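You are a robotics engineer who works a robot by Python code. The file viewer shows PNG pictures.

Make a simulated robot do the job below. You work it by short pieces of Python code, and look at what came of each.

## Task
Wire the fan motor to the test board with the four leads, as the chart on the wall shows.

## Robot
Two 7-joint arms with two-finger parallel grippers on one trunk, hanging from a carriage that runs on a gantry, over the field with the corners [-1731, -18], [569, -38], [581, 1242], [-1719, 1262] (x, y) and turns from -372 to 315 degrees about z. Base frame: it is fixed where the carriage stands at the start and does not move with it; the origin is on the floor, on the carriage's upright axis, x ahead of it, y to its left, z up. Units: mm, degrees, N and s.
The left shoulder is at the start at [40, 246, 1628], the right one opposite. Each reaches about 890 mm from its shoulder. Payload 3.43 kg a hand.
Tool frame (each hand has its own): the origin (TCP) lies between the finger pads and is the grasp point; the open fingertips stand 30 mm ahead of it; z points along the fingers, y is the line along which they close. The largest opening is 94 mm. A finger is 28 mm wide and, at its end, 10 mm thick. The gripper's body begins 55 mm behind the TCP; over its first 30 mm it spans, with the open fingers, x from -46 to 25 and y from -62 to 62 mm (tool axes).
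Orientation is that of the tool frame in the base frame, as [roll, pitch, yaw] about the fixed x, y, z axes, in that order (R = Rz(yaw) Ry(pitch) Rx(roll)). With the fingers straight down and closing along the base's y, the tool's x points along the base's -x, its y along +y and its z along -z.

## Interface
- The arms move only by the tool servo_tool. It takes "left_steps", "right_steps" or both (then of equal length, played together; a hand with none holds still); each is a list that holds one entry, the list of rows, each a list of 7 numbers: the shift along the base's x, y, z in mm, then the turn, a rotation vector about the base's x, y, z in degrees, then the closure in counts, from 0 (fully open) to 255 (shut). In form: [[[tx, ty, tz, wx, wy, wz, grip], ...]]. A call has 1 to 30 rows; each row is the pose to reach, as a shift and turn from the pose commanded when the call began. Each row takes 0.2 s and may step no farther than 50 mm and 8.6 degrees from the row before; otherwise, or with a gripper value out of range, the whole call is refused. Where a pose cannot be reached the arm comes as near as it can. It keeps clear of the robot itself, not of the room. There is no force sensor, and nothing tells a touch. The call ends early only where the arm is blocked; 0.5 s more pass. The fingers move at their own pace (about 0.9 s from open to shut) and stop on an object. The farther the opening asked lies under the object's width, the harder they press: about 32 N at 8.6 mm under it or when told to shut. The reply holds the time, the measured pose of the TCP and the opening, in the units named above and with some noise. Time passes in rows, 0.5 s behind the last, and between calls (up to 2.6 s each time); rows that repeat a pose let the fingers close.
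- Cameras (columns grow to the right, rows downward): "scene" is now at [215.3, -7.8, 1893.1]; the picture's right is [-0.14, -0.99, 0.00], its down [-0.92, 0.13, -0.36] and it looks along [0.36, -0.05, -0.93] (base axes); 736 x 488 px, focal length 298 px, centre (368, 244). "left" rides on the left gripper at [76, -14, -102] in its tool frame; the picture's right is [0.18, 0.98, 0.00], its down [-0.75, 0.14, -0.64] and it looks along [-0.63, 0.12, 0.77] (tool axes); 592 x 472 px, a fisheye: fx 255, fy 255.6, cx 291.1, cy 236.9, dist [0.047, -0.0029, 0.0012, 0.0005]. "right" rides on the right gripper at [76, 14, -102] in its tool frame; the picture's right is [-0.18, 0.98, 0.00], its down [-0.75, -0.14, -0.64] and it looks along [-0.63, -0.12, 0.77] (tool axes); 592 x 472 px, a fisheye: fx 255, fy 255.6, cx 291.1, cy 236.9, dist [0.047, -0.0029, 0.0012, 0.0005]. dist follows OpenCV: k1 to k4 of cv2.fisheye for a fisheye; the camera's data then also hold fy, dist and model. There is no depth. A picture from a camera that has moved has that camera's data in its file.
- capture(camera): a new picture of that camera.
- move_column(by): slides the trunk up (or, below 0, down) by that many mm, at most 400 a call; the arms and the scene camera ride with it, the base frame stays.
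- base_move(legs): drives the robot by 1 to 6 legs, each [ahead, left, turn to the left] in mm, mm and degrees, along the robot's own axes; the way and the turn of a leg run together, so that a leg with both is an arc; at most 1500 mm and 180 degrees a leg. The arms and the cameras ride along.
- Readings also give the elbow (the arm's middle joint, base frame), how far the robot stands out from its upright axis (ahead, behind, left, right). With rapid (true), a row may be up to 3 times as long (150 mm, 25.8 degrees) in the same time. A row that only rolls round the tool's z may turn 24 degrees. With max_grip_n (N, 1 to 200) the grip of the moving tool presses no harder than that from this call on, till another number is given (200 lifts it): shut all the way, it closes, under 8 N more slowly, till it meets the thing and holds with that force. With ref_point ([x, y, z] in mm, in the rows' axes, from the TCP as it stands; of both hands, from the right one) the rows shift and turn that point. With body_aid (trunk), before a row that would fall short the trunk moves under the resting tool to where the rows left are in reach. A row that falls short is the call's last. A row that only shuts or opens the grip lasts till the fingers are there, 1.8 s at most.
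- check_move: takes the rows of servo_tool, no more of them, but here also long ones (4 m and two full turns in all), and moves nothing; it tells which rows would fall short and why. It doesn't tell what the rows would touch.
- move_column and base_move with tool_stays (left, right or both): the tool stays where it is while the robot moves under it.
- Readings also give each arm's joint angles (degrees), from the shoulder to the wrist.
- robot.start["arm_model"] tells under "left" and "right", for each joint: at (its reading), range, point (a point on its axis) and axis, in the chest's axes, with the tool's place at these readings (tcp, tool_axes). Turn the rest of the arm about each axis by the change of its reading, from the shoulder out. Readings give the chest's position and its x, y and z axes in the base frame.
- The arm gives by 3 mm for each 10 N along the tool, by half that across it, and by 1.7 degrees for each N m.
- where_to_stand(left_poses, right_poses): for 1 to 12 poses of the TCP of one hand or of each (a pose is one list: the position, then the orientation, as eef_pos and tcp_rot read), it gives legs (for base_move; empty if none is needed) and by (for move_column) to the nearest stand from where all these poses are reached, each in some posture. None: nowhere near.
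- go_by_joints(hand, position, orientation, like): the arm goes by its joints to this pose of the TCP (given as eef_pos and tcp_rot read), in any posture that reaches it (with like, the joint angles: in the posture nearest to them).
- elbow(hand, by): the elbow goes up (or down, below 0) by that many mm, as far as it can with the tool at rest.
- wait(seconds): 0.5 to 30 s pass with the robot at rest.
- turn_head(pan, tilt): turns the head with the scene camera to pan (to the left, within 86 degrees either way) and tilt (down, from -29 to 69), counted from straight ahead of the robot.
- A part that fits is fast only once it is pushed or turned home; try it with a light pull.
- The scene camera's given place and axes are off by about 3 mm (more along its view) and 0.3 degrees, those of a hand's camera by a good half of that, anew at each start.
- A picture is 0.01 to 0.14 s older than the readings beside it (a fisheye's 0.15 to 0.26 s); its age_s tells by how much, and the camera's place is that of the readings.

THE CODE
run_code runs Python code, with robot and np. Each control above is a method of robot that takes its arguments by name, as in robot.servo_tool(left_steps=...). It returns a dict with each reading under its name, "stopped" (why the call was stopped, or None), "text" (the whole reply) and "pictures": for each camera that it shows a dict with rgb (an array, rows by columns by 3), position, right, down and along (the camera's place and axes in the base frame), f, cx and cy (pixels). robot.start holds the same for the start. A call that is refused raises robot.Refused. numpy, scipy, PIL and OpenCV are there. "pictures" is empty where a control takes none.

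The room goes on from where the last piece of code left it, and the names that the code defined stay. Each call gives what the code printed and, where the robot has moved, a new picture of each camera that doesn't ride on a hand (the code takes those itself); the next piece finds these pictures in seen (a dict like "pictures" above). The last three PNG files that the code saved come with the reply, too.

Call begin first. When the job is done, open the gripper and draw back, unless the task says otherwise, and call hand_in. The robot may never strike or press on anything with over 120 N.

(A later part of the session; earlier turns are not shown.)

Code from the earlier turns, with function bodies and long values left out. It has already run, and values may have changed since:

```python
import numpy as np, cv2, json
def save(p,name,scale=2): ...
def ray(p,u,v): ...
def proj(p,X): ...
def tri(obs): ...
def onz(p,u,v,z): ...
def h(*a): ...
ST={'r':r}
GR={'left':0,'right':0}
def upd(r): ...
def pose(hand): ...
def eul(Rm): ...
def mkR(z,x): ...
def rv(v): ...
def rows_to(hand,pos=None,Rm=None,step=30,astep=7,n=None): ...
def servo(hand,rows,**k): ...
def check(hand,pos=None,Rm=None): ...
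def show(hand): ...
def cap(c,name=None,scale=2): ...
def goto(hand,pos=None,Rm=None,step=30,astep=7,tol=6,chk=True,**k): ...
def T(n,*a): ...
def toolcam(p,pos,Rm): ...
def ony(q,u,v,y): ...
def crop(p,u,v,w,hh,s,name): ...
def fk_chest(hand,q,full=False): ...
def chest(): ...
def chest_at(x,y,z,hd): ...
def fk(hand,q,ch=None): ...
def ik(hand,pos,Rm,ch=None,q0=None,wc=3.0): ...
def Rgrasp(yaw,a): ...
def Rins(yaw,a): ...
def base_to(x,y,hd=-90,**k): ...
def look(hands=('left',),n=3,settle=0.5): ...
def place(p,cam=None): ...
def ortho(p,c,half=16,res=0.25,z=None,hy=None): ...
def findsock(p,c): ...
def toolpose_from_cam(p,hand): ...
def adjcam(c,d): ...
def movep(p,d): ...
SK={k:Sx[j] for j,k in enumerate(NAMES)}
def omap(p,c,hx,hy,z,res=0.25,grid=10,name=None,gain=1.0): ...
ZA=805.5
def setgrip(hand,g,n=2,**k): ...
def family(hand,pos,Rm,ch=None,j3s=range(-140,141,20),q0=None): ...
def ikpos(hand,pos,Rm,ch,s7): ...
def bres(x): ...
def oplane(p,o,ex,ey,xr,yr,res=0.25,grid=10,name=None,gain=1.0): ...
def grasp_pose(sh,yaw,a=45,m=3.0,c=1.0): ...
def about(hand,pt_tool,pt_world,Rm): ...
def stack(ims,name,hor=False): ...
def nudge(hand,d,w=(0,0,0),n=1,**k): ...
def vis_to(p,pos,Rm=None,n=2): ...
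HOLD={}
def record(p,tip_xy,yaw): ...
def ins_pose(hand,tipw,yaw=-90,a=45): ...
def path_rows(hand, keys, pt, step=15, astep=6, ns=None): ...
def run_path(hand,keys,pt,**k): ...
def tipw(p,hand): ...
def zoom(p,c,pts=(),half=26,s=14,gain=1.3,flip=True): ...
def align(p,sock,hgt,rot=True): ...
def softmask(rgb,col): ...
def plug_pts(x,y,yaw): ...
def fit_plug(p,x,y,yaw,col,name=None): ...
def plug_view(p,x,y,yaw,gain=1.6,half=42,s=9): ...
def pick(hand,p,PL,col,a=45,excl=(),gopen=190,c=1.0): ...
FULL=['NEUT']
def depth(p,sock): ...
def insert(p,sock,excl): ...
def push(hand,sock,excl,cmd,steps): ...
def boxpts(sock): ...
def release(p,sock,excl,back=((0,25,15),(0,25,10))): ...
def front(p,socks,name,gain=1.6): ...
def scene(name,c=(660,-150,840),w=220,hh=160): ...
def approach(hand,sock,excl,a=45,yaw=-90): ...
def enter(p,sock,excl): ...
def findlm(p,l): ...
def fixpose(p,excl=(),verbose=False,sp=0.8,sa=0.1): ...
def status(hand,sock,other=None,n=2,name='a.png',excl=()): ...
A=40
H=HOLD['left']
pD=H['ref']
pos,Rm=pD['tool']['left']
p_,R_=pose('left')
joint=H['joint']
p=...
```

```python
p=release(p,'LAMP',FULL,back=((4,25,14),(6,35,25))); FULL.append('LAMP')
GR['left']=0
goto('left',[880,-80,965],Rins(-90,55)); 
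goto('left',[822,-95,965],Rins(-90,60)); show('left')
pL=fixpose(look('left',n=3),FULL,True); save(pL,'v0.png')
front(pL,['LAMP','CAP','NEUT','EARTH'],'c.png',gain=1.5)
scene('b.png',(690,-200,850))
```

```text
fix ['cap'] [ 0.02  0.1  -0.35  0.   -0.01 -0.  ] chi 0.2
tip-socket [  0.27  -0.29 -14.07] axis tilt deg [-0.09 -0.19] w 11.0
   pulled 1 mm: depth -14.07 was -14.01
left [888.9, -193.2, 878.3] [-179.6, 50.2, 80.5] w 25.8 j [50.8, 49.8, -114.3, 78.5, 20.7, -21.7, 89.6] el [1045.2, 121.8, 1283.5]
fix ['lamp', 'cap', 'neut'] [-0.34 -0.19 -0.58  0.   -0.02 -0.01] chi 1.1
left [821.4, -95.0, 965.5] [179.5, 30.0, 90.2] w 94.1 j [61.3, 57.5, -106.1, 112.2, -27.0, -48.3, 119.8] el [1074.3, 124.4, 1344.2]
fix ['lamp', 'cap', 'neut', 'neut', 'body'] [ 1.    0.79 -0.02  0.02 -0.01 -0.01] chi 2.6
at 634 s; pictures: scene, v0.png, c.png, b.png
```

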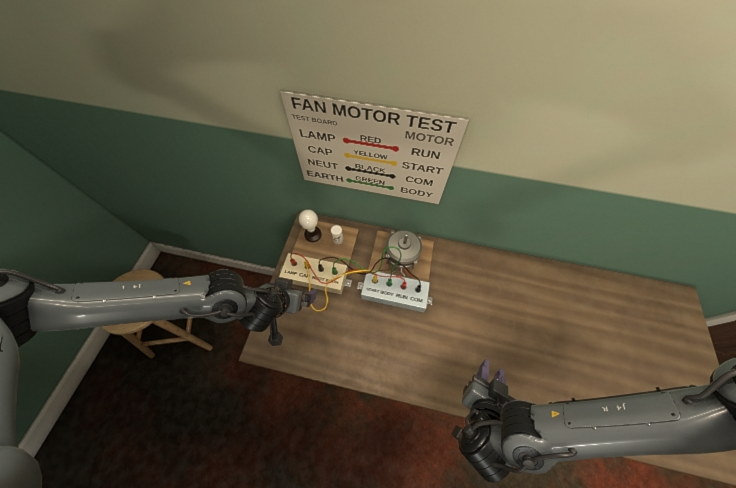

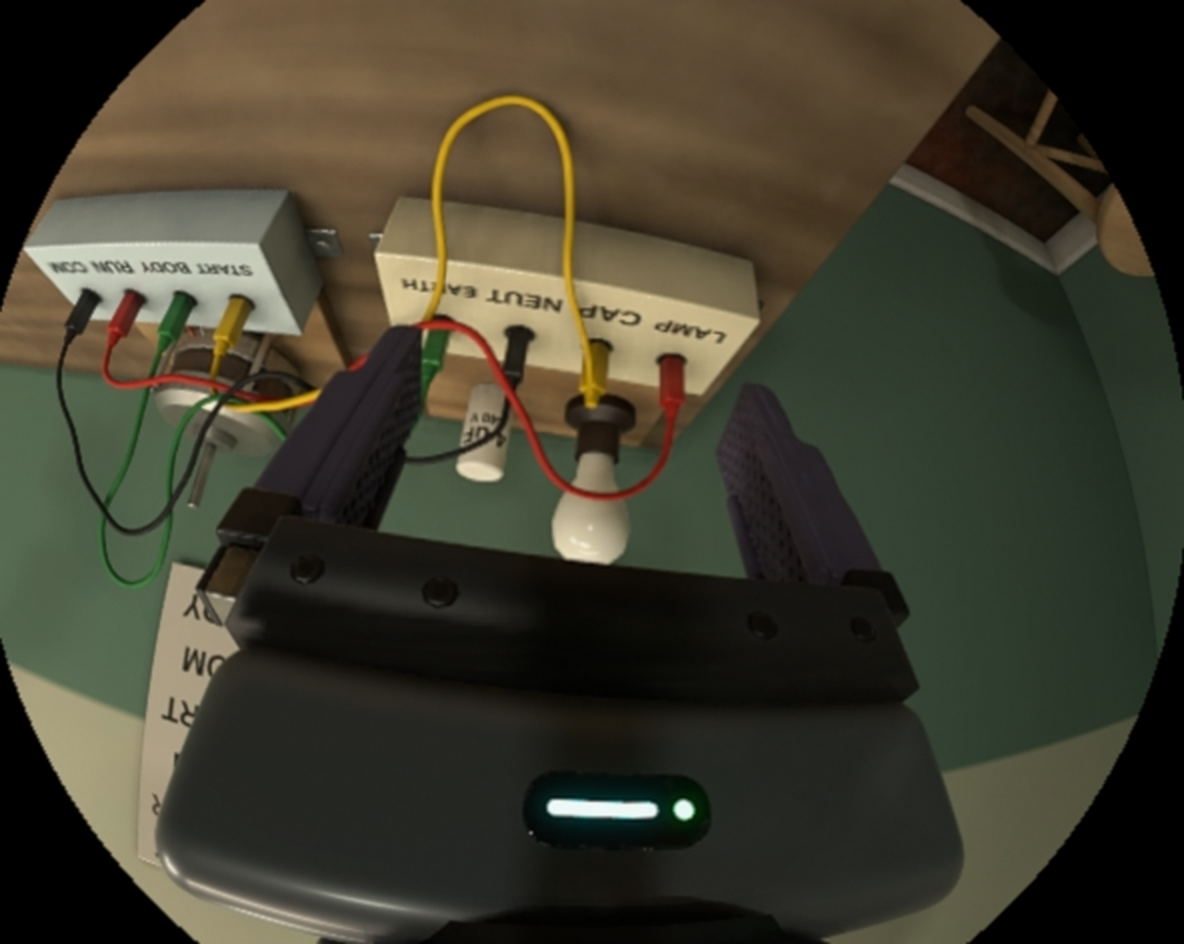

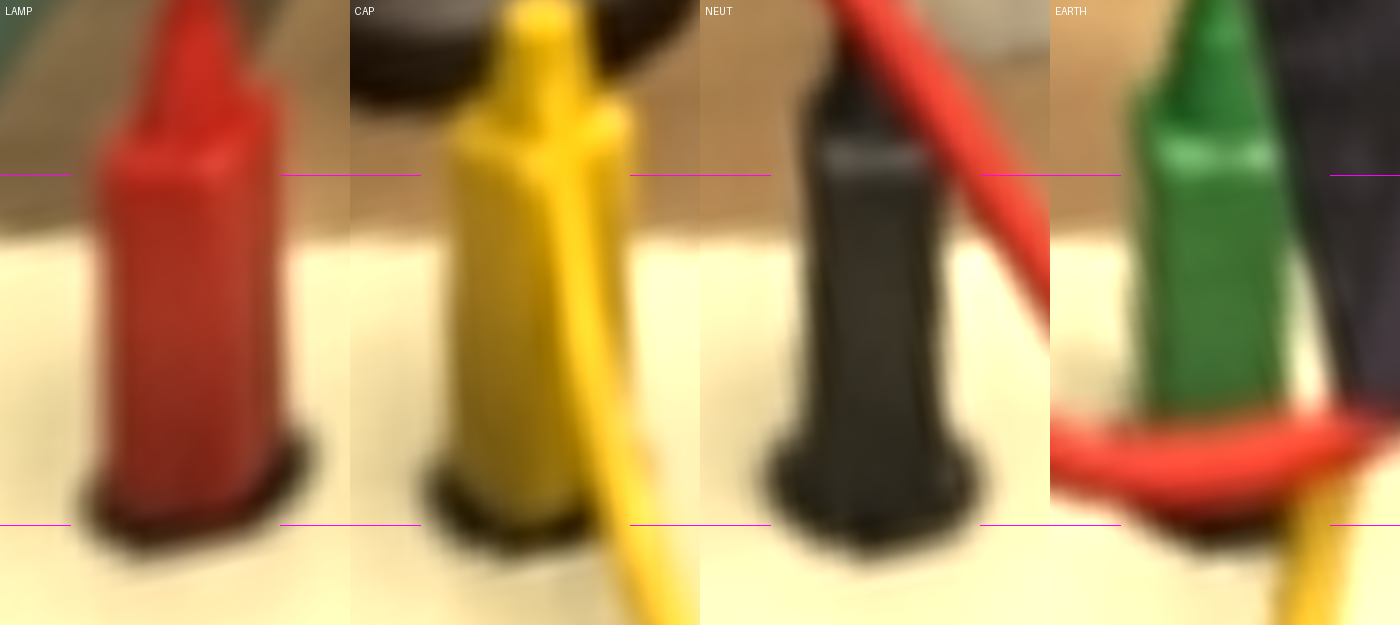

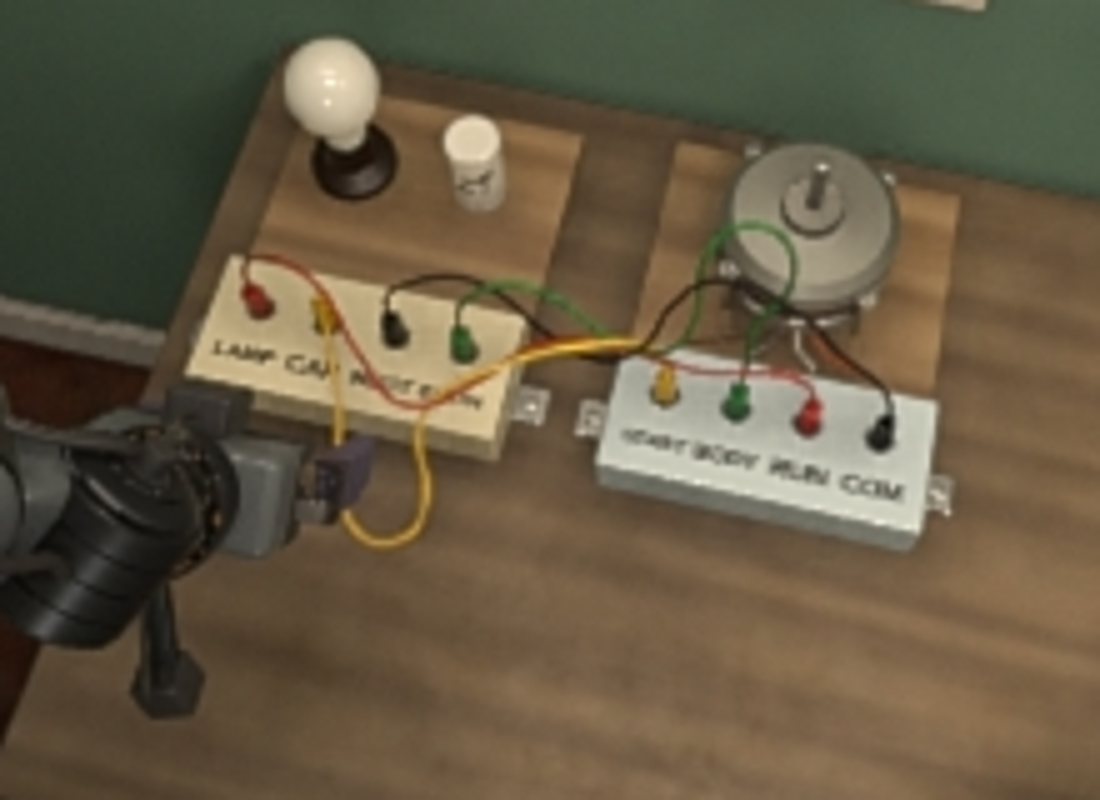

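```python
goto('left',[740,-50,965],Rins(-100,58)); goto('left',[620,-90,940],Rins(-110,55)); show('left')
pM=fixpose(look('left',n=3),FULL,True); front(pM,['START','BODY','RUN','COM'],'c.png',gain=1.4)
setgrip('right',0,n=4)
goto('left',[760,-20,1000],Rins(-110,55)); goto('left',[850,0,1030],Rins(-120,55)); show('left')
X,Y,Hd=ST['r']['robot x, y, heading']; base_to(540,470,-90)
upd(robot.turn_head(pan=10,tilt=52)); upd(robot.wait(seconds=3)); show('left'); show('right')
scene('b.png',(690,-260,900),230,190)
```

```text
left [619.0, -88.5, 940.6] [-179.9, 34.5, 70.3] w 94.1 j [58.2, 32.3, -108.6, 104.3, -19.2, -54.0, 107.8] el [965.0, 47.7, 1280.8]
fix ['neut', 'earth', 'earth', 'body', 'run', 'run'] [ 0.63 -0.04 -0.35  0.01 -0.05  0.03] chi 2.7
left [850.9, 0.4, 1031.8] [179.8, 35.1, 60.2] w 94.1 j [69.1, 84.9, -120.3, 131.6, -7.3, -29.0, 73.0] el [1140.7, 250.0, 1412.6]
[541.4, 468.2, -90.3]
left [829.7, 131.9, 1030.8] [179.8, 35.0, 60.1] w 94.1 j [69.0, 84.8, -120.3, 131.6, -7.3, -29.1, 73.2] el [1123.0, 381.8, 1413.9]
right [287.9, 137.2, 981.3] [179.8, 50.4, 69.7] w 94.0 j [76.6, 36.4, -147.6, 124.5, -10.7, -91.8, 158.7] el [107.3, 164.7, 1355.2]
at 649 s; pictures: scene, c.png, b.png
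```

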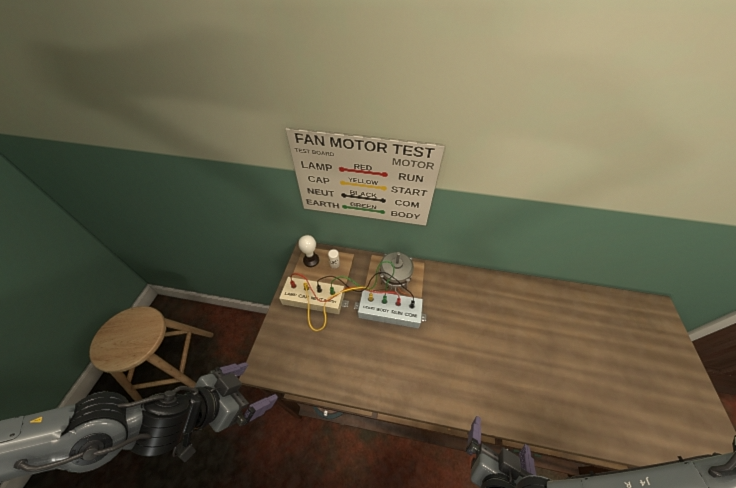

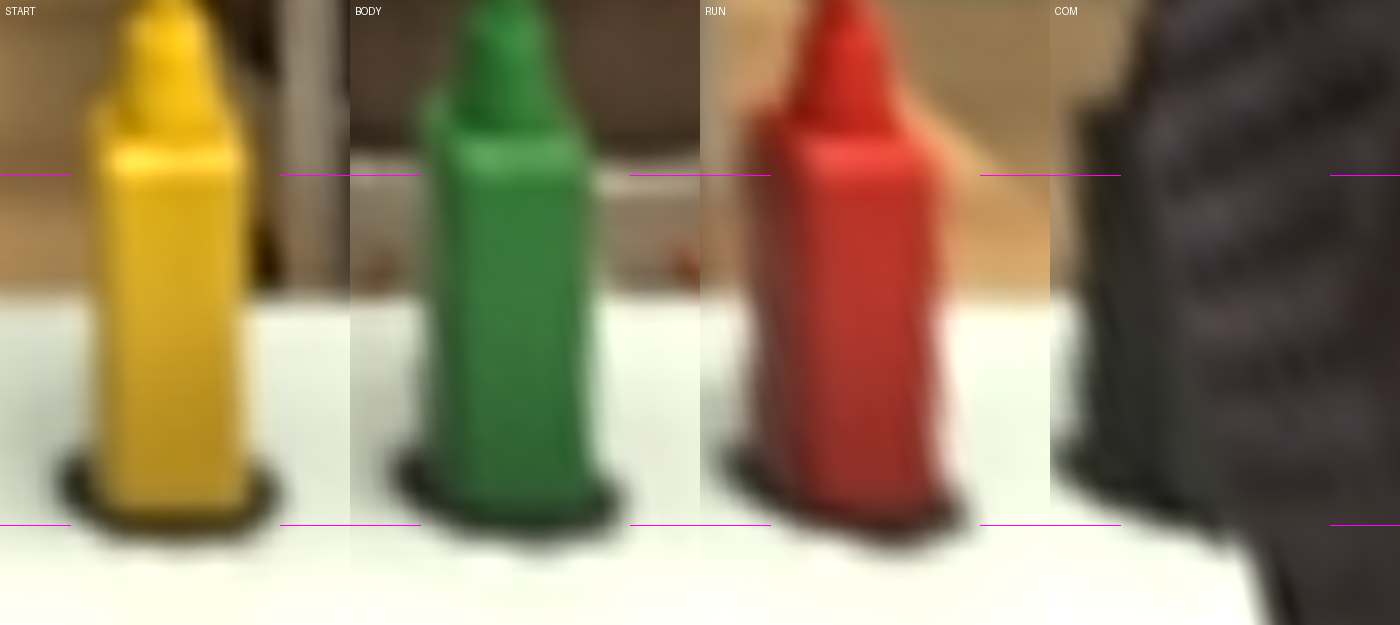

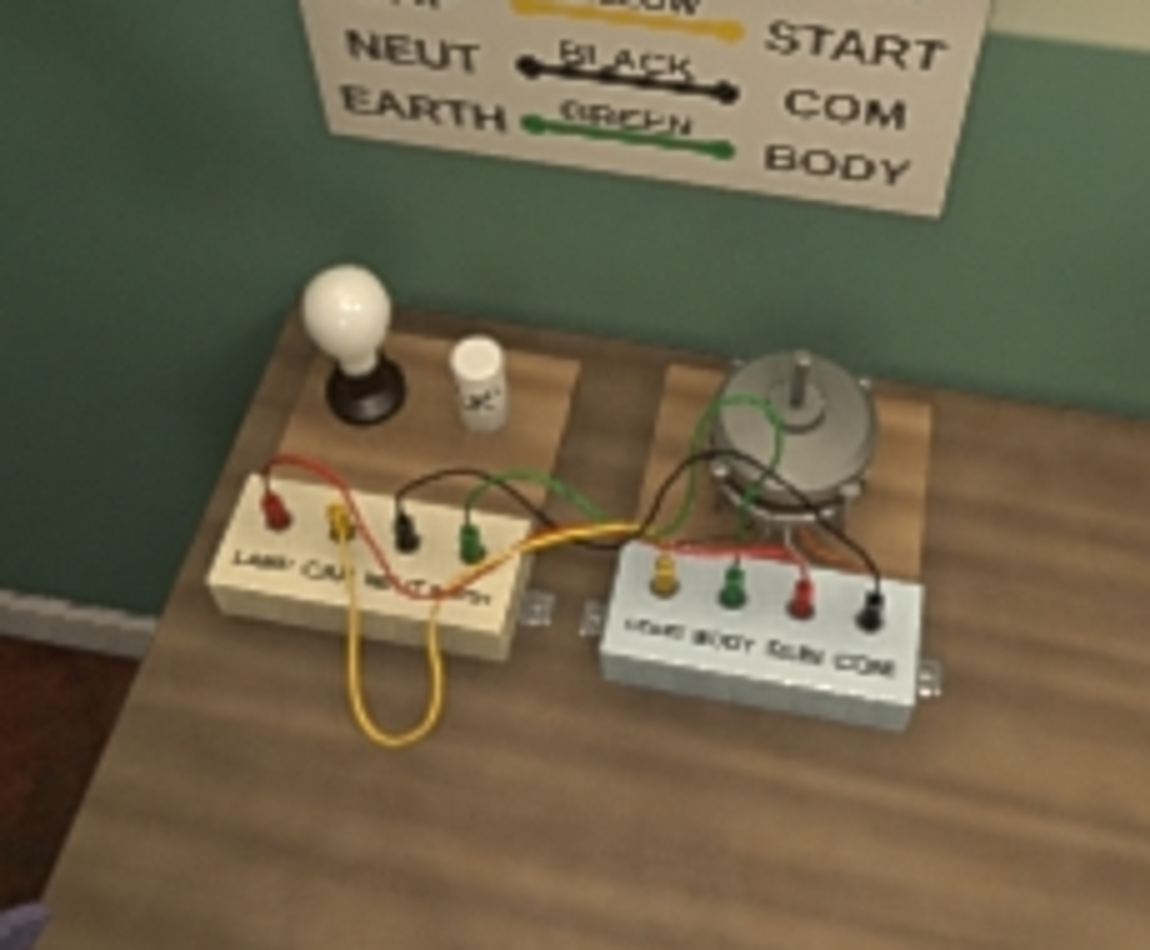

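Request:
hand_in()

```text
Handed in.
```

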